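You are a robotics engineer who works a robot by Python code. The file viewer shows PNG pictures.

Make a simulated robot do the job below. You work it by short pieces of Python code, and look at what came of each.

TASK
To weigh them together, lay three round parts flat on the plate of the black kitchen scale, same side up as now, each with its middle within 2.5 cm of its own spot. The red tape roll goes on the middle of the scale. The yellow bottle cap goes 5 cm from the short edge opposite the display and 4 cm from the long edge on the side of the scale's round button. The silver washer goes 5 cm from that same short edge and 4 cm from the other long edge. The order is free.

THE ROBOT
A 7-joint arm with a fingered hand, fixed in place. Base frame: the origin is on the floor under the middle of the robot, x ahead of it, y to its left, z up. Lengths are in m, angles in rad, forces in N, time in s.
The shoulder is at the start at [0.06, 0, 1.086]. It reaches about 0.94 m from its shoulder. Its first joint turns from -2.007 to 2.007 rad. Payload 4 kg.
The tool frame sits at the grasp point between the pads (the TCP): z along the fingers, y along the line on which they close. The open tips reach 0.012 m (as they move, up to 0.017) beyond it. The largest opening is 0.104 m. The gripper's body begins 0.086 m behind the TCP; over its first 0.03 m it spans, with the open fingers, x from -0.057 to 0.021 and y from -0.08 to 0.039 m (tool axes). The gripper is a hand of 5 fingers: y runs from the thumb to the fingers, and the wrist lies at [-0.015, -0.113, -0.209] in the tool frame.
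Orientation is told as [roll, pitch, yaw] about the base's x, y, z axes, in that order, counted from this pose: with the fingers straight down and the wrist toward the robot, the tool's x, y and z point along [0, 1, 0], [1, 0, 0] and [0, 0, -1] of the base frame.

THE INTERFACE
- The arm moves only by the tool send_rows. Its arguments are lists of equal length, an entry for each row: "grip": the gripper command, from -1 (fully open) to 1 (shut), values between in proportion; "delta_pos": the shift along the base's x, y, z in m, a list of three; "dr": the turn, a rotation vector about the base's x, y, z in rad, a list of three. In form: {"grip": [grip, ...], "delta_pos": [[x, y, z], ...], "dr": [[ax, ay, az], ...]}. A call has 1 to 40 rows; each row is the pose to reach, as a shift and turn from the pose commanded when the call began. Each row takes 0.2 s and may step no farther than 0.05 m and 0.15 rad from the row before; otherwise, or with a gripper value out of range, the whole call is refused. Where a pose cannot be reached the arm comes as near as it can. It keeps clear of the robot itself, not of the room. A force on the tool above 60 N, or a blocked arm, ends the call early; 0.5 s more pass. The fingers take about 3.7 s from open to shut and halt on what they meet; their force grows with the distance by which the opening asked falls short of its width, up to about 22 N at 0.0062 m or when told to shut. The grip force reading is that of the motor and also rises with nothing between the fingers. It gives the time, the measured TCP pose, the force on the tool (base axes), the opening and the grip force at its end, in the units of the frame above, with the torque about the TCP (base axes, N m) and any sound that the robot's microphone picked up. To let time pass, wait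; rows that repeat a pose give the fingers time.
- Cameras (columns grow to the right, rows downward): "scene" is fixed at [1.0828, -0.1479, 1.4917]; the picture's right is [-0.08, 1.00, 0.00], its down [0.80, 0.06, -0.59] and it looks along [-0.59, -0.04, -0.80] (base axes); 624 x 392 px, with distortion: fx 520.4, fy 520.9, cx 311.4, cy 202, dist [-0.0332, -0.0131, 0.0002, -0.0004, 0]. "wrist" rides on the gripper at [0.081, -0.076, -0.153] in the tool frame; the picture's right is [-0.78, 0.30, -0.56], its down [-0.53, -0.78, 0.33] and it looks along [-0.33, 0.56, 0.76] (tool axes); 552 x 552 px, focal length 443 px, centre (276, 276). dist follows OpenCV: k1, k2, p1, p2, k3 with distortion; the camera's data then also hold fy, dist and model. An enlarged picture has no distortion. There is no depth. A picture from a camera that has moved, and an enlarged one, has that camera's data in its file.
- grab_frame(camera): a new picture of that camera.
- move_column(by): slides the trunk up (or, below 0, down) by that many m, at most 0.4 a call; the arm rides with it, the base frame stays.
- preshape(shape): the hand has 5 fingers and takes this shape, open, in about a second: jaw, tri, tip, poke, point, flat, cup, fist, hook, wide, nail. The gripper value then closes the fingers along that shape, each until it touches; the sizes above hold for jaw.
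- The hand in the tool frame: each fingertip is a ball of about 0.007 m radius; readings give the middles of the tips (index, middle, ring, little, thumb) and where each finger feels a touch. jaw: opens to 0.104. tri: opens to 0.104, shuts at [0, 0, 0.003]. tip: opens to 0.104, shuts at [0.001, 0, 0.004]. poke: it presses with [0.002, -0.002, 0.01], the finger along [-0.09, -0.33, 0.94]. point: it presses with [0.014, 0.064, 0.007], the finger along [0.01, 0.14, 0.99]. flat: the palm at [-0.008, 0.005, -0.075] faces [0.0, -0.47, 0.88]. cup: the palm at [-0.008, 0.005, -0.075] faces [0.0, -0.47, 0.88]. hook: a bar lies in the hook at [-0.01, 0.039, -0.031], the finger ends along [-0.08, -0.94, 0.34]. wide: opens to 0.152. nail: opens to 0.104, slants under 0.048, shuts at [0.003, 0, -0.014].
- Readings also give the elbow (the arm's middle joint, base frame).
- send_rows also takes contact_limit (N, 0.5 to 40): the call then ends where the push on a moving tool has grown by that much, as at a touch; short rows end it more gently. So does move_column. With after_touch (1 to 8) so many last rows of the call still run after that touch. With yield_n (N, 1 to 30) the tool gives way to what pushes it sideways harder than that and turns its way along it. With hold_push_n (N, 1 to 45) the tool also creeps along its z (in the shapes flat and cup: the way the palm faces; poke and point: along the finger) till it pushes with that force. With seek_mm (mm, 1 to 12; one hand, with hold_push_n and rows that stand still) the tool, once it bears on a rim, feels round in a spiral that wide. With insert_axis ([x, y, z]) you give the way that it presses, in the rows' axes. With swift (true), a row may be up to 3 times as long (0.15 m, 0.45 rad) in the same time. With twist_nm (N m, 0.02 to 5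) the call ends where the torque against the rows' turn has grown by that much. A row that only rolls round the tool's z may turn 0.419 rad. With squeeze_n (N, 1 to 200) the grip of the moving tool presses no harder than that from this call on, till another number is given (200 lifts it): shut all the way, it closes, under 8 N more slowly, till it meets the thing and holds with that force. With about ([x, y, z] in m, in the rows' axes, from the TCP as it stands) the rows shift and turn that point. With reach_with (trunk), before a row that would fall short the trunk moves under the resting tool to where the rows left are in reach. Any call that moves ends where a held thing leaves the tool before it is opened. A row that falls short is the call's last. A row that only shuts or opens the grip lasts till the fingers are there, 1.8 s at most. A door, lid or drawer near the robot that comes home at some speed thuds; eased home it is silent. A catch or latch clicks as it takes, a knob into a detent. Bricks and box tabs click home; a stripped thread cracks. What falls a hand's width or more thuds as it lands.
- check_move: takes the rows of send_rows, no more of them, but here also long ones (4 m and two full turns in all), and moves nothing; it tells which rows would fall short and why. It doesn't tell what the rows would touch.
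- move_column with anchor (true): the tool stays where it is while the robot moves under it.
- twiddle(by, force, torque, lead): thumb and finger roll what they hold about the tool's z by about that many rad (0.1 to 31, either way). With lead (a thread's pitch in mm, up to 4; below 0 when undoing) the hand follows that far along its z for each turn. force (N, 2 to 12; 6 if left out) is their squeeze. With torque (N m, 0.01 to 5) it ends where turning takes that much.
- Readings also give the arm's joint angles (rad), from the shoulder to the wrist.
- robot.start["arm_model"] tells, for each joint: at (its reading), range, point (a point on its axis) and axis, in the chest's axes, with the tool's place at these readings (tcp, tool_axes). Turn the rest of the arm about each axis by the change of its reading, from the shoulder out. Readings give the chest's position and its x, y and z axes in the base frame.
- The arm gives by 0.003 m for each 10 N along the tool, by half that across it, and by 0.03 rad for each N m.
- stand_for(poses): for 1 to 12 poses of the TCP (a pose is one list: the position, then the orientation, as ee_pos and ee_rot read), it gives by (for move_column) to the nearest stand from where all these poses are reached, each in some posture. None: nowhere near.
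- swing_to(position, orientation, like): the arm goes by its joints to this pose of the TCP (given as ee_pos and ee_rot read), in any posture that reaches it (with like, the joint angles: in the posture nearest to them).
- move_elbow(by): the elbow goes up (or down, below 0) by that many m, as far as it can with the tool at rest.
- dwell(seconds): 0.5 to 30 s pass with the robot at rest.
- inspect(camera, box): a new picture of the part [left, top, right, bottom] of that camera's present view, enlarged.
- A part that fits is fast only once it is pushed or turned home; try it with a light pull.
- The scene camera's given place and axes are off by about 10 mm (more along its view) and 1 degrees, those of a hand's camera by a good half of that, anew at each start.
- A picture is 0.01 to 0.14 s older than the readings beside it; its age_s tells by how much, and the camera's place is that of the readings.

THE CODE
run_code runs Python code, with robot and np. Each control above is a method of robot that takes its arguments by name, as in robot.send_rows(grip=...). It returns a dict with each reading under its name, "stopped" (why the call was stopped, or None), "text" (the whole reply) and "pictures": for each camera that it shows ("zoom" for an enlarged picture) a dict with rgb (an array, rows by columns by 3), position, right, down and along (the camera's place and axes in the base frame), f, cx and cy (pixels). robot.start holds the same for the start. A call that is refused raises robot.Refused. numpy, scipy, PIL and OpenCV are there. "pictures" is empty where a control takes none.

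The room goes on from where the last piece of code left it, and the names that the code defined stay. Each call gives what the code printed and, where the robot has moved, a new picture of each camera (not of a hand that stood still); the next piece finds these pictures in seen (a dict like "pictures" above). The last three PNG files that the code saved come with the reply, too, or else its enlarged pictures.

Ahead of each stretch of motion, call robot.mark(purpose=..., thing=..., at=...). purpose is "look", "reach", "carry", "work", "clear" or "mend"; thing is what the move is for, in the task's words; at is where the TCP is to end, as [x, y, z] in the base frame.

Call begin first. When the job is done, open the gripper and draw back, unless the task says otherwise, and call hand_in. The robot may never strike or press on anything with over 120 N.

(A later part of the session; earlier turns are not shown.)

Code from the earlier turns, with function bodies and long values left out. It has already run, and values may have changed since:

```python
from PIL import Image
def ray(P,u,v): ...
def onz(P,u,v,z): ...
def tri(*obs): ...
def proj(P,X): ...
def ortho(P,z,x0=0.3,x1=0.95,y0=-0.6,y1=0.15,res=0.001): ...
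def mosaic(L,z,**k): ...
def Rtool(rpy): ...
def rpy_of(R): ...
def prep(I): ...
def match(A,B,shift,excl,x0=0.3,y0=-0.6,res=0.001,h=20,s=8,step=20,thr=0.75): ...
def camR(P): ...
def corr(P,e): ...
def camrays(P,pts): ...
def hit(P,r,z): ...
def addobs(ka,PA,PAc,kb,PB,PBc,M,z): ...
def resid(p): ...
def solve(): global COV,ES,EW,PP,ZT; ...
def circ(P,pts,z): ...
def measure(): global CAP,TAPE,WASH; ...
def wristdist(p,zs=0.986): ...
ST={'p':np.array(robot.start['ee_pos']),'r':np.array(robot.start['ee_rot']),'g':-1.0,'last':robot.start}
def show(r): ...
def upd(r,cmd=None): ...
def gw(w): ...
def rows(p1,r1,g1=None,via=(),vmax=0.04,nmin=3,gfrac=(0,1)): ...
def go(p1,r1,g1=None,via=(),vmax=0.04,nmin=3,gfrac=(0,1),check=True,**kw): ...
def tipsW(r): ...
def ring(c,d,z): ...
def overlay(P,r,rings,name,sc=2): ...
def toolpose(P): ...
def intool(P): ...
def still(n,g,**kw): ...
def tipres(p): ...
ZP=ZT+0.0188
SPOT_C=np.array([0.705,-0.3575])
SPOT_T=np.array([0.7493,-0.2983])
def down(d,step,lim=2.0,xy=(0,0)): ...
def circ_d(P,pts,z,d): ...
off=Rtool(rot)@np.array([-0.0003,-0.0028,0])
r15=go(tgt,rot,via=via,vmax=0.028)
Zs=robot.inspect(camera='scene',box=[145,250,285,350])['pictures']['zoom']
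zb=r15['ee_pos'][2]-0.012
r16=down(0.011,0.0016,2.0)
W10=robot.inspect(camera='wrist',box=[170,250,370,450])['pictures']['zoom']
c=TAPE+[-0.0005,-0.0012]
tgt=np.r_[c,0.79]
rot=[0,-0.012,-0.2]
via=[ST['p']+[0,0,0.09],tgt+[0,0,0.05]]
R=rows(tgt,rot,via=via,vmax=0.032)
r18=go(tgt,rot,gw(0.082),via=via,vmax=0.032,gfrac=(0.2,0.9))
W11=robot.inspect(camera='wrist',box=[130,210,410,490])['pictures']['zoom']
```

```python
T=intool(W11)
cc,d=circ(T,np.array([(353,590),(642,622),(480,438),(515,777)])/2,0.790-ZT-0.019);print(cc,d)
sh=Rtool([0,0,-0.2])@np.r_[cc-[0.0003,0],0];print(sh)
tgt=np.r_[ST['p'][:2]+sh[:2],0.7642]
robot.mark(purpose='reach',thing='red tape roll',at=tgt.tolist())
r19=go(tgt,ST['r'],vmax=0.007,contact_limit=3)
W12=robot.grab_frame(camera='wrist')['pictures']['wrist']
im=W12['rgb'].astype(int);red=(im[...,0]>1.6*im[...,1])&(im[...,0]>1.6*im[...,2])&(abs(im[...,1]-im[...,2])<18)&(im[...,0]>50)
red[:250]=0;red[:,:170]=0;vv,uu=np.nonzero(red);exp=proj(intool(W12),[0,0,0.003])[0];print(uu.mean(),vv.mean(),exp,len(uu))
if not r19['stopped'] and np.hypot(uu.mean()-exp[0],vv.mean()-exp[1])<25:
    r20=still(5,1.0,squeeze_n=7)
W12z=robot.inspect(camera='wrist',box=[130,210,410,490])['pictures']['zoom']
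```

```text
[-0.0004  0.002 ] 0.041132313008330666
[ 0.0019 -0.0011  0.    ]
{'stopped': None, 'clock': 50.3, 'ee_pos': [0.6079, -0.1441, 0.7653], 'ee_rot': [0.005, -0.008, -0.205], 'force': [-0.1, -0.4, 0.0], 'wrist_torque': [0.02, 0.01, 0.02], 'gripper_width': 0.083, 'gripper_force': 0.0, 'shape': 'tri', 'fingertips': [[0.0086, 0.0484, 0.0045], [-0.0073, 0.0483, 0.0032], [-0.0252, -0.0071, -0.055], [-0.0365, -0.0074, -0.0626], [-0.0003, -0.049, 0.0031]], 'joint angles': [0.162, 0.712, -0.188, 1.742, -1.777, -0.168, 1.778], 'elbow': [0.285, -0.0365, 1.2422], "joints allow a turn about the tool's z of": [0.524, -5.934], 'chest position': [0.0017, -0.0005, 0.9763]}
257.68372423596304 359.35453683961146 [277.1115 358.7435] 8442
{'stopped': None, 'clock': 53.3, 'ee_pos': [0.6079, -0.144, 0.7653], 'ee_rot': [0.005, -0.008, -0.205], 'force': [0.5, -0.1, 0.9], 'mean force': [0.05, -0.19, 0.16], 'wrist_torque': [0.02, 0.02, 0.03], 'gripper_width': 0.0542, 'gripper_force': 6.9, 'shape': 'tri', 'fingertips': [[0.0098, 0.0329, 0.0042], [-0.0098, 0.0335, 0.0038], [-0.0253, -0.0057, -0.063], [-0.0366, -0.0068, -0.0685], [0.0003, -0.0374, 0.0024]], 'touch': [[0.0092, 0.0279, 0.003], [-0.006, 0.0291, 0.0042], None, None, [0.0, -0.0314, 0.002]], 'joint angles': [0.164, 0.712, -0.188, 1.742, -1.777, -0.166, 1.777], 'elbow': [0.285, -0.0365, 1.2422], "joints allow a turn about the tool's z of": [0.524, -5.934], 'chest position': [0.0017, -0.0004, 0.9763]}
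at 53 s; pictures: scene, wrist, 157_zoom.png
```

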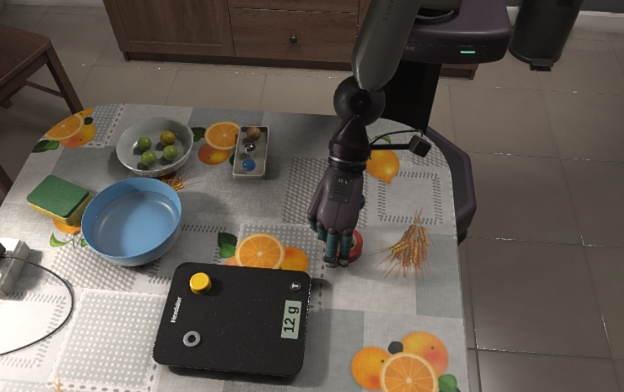

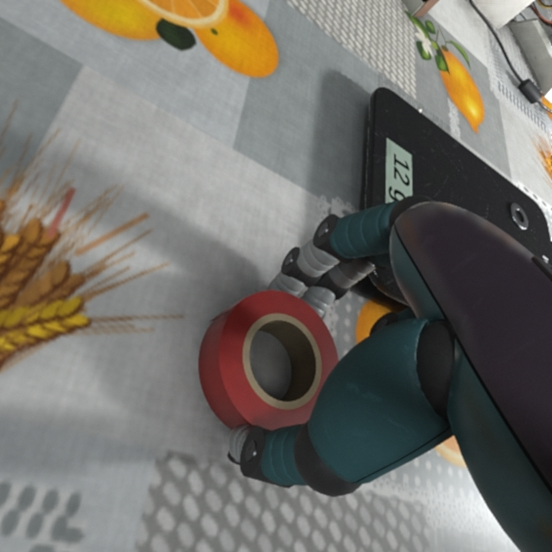

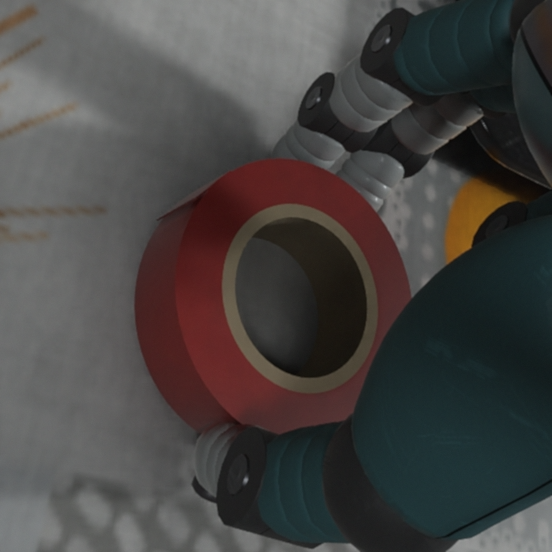

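```python
rot=[0.002,-0.01,-0.25]
off=Rtool(rot)@np.array([0,-0.001,0])
tgt=np.r_[SPOT_T+[0,-0.001]-off[:2],0.792]
via=[ST['p']+[0,0,0.095],tgt+[0,0,0.05]]
R=rows(tgt,rot,via=via,vmax=0.028);print((np.array(R['delta_pos'])+ST['p'])[:8])
robot.mark(purpose='carry',thing='red tape roll',at=[float(tgt[0]),float(tgt[1]),0.784])
r21=go(tgt,rot,via=via,vmax=0.028)
Zs=robot.inspect(camera='scene',box=[145,255,325,385])['pictures']['zoom']
zb=r21['ee_pos'][2]-0.0153
overlay(corr(Zs,ES),r21,[ring(SPOT_T,0.062,zb+0.019),ring(SPOT_T,0.062,zb),ring([0.7935,-0.3575],0.024,ZP+0.0025),ring(SPOT_C,0.0305,ZP+0.013)],'b.png')
```

```text
[[ 0.608  -0.1441  0.7691]
 [ 0.6091 -0.1453  0.7796]
 [ 0.6134 -0.1501  0.7945]
 [ 0.623  -0.1605  0.8097]
 [ 0.6372 -0.1761  0.8216]
 [ 0.6544 -0.1948  0.8291]
 [ 0.6729 -0.2151  0.8327]
 [ 0.6916 -0.2355  0.8327]]
{'stopped': None, 'clock': 56.9, 'ee_pos': [0.7488, -0.3038, 0.7904], 'ee_rot': [0.003, -0.012, -0.25], 'force': [-0.4, 0.9, -0.5], 'wrist_torque': [0.01, 0.02, -0.02], 'gripper_width': 0.054, 'gripper_force': 7.4, 'shape': 'tri', 'fingertips': [[0.0098, 0.0329, 0.0042], [-0.0098, 0.0335, 0.0038], [-0.0253, -0.0054, -0.0664], [-0.037, -0.0058, -0.0696], [0.0003, -0.0374, 0.0024]], 'touch': [[0.0088, 0.0275, 0.0035], [-0.0063, 0.0288, 0.0031], None, None, [-0.0001, -0.0329, 0.0031]], 'joint angles': [0.23, 1.182, -0.611, 0.84, -2.115, -0.691, 2.438], 'elbow': [0.374, -0.0736, 1.1074], "joints allow a turn about the tool's z of": [0.349, -0.698], 'chest position': [0.0016, -0.0002, 0.9756]}
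at 57 s; pictures: scene, wrist, b.png
```

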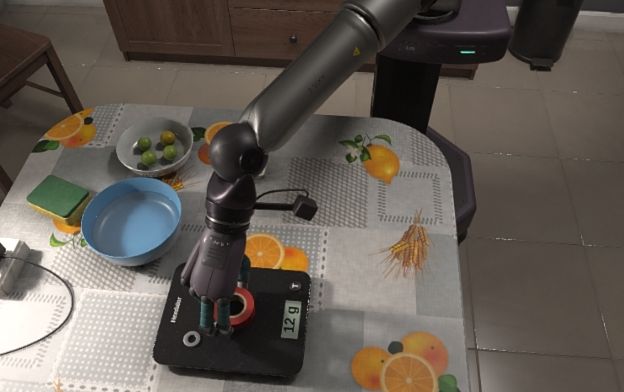

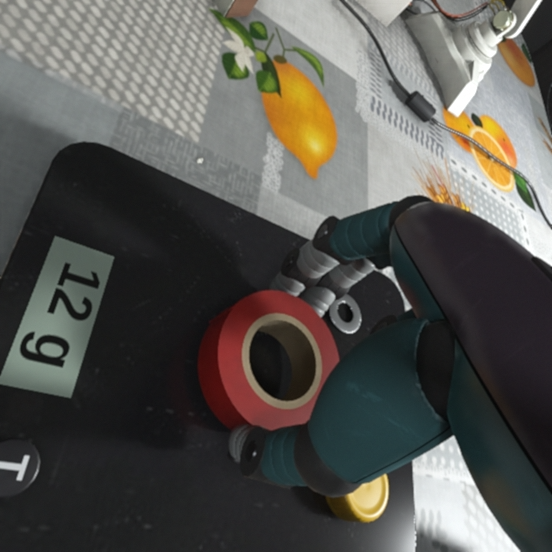

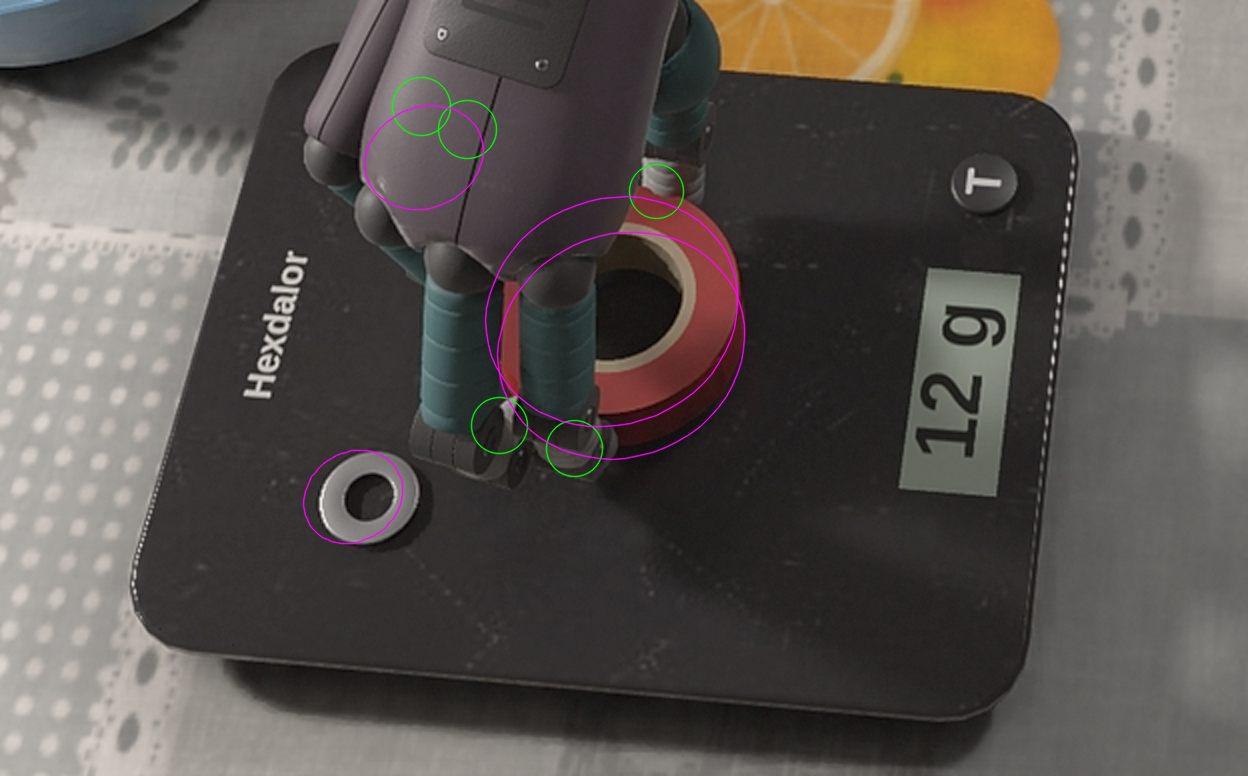

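```python
robot.mark(purpose='carry',thing='red tape roll',at=[0.752,-0.304,0.784])
r22=down(0.011,0.0016,2.0,xy=(0.003,0))
if r22['stopped']:
    robot.mark(purpose='clear',thing='red tape roll',at=[0.752,-0.304,0.785])
    g=gw(0.078)
    r23=upd(robot.send_rows(grip=[gw(0.068),g],delta_pos=[[0,0,0],[0,0,0.001]],dr=[[0,0,0]]*2));ST['g']=g
W13=robot.inspect(camera='wrist',box=[130,210,410,490])['pictures']['zoom']
```

```text
{'stopped': "stopped in row 7: the force on the tool changed by as much as was asked; the commanded pose now lies on the row's line, as far along as the tool got", 'clock': 59.1, 'ee_pos': [0.7526, -0.2999, 0.7834], 'ee_rot': [0.003, -0.012, -0.25], 'force': [-0.3, -0.2, 0.1], 'wrist_torque': [0.02, 0.01, -0.02], 'gripper_width': 0.054, 'gripper_force': 6.8, 'shape': 'tri', 'fingertips': [[0.0098, 0.0329, 0.0042], [-0.0098, 0.0335, 0.0038], [-0.0253, -0.0054, -0.0664], [-0.037, -0.0058, -0.0696], [0.0003, -0.0374, 0.0024]], 'touch': [[0.0095, 0.0277, 0.004], [-0.0055, 0.0297, 0.0034], None, None, [-0.0001, -0.0317, 0.0032]], 'joint angles': [0.234, 1.206, -0.614, 0.817, -2.11, -0.689, 2.447], 'elbow': [0.376, -0.075, 1.101], "joints allow a turn about the tool's z of": [0.349, -0.698], 'chest position': [0.0015, -0.0002, 0.9755], 'stopped in row 7': "the force on the tool changed by as much as was asked; the commanded pose now lies on the row's line, as far along as the tool got"}
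{'stopped': None, 'clock': 60.7, 'ee_pos': [0.7519, -0.3009, 0.7832], 'ee_rot': [0.003, -0.012, -0.25], 'force': [-0.8, -0.1, 0.6], 'wrist_torque': [0.01, -0.01, 0.01], 'gripper_width': 0.0776, 'gripper_force': 0.1, 'shape': 'tri', 'fingertips': [[0.0088, 0.0461, 0.0036], [-0.0075, 0.0463, 0.0042], [-0.0251, -0.0071, -0.056], [-0.0377, -0.0086, -0.0625], [0.0, -0.0469, 0.0031]], 'joint angles': [0.232, 1.203, -0.613, 0.822, -2.11, -0.688, 2.443], 'elbow': [0.3783, -0.0757, 1.1028], "joints allow a turn about the tool's z of": [0.349, -0.698], 'chest position': [0.0016, -0.0003, 0.9756]}
at 61 s; pictures: scene, wrist, 165_zoom.png
```

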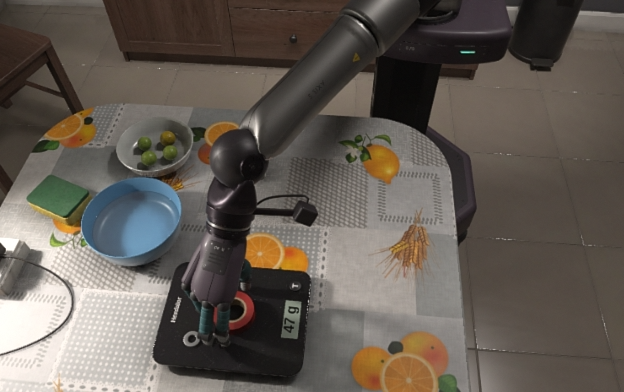

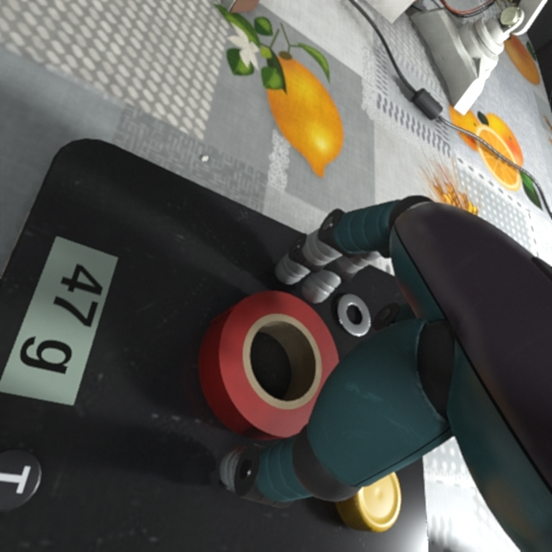

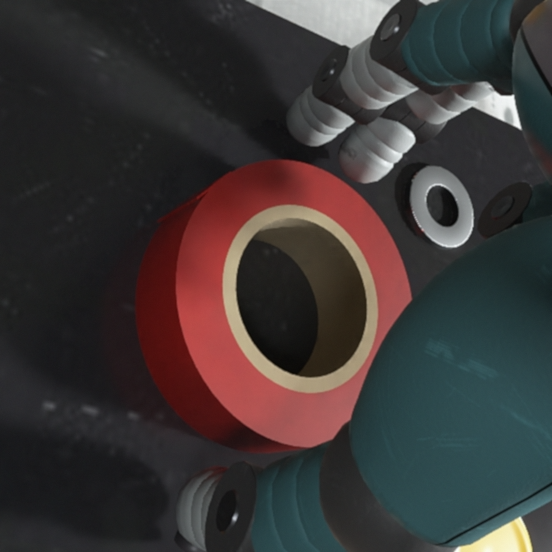

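```python
tgt=np.array([0.62,-0.24,0.91]);via=[ST['p']+[0,0,0.07],ST['p']+[-0.01,0.004,0.125]]
R=rows(tgt,[0,0,-0.25],via=via,vmax=0.03);print((np.array(R['delta_pos']))[:5])
robot.mark(purpose='clear',thing='red tape roll',at=tgt.tolist())
r24=go(tgt,[0,0,-0.25],-1.0,via=via,vmax=0.03,gfrac=(0.2,0.9))
Zf=robot.inspect(camera='scene',box=[140,250,330,385])['pictures']['zoom'];P=corr(Zf,ES)
overlay(P,None,[ring(SPOT_T,0.062,ZP+0.019),ring([0.7935,-0.3575],0.024,ZP+0.0025),ring(SPOT_C,0.0305,ZP+0.013)],'b.png')
O=ortho(P,ZP,x0=0.64,x1=0.86,y0=-0.44,y1=-0.16,res=0.00025)
Image.fromarray(np.clip(O.astype(float)*1.3,0,255).astype(np.uint8)).save('scale.png')
```

```text
[[-0.      0.      0.0045]
 [-0.0003  0.0001  0.0168]
 [-0.0015  0.0006  0.0353]
 [-0.0055  0.0024  0.0581]
 [-0.0155  0.0069  0.0821]]
{'stopped': None, 'clock': 63.6, 'ee_pos': [0.6211, -0.2403, 0.9107], 'ee_rot': [-0.004, 0.0, -0.242], 'force': [0.4, -0.5, 1.5], 'wrist_torque': [0.0, 0.0, 0.01], 'gripper_width': 0.097, 'gripper_force': 0.0, 'shape': 'tri', 'fingertips': [[0.0089, 0.059, 0.0034], [-0.0093, 0.0591, 0.0041], [-0.0251, -0.0071, -0.056], [-0.036, -0.0076, -0.0626], [-0.0005, -0.0597, 0.0008]], 'joint angles': [-0.009, 0.66, -0.723, 1.466, -2.175, -0.675, 2.281], 'elbow': [0.2767, 0.0035, 1.2515], "joints allow a turn about the tool's z of": [0.524, -1.745], 'chest position': [0.0029, 0.0006, 0.9751]}
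at 64 s; pictures: scene, wrist, b.png, scale.png
```

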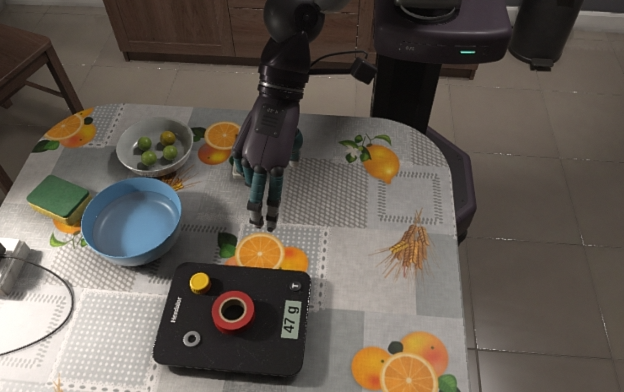

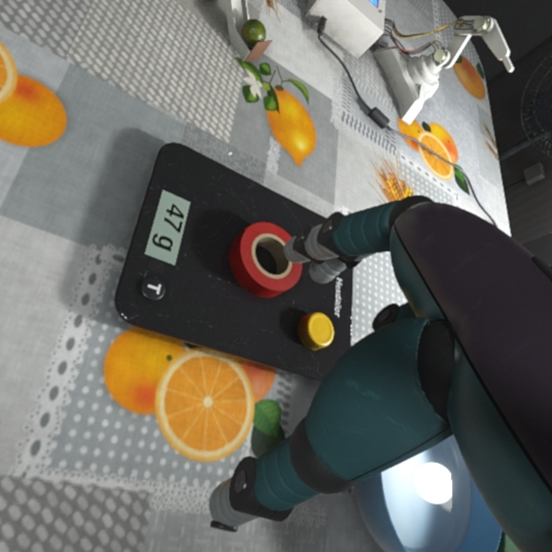

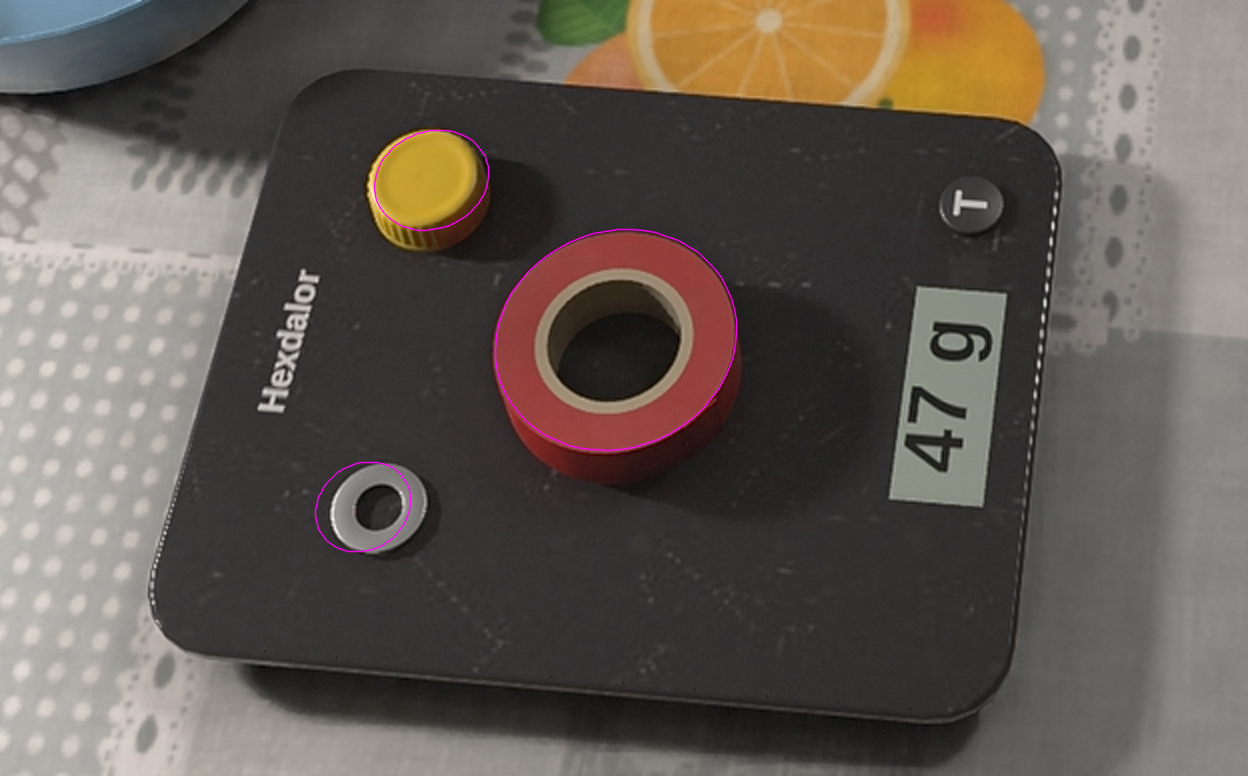

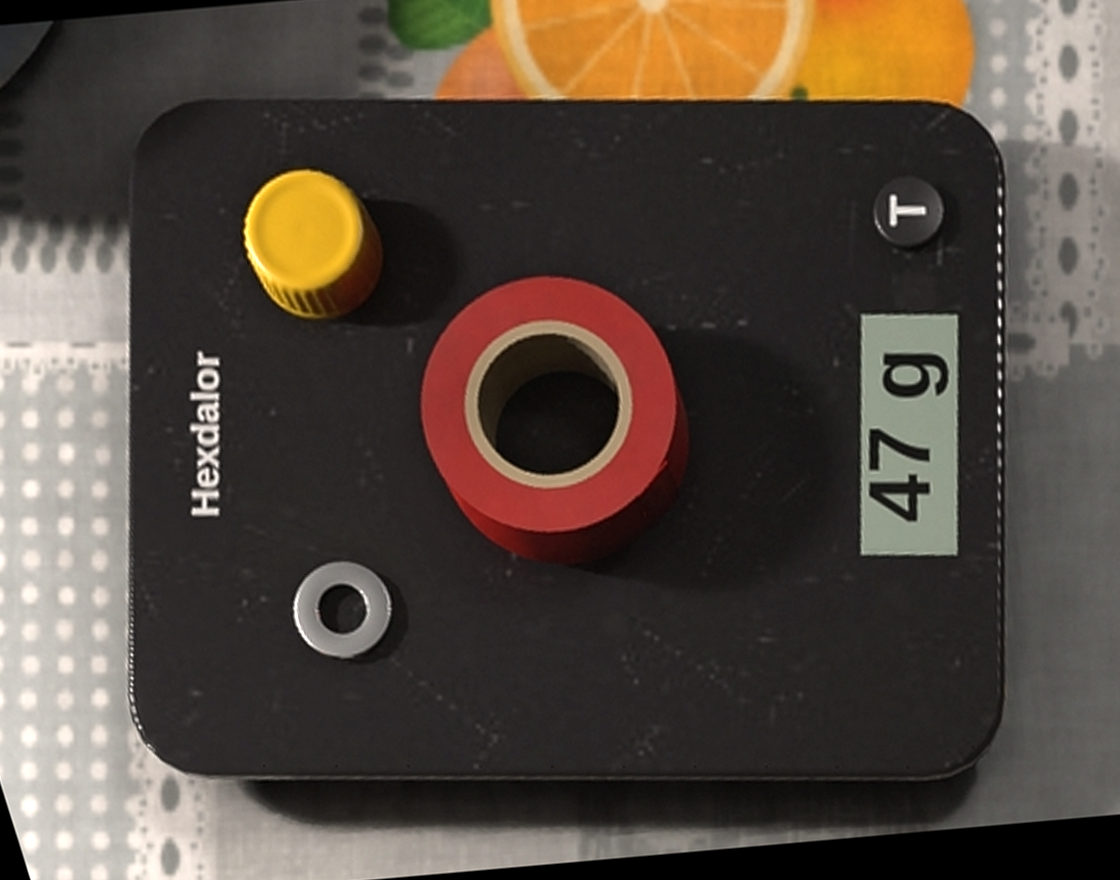

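Request:
hand_in()

```text
Handed in.
```

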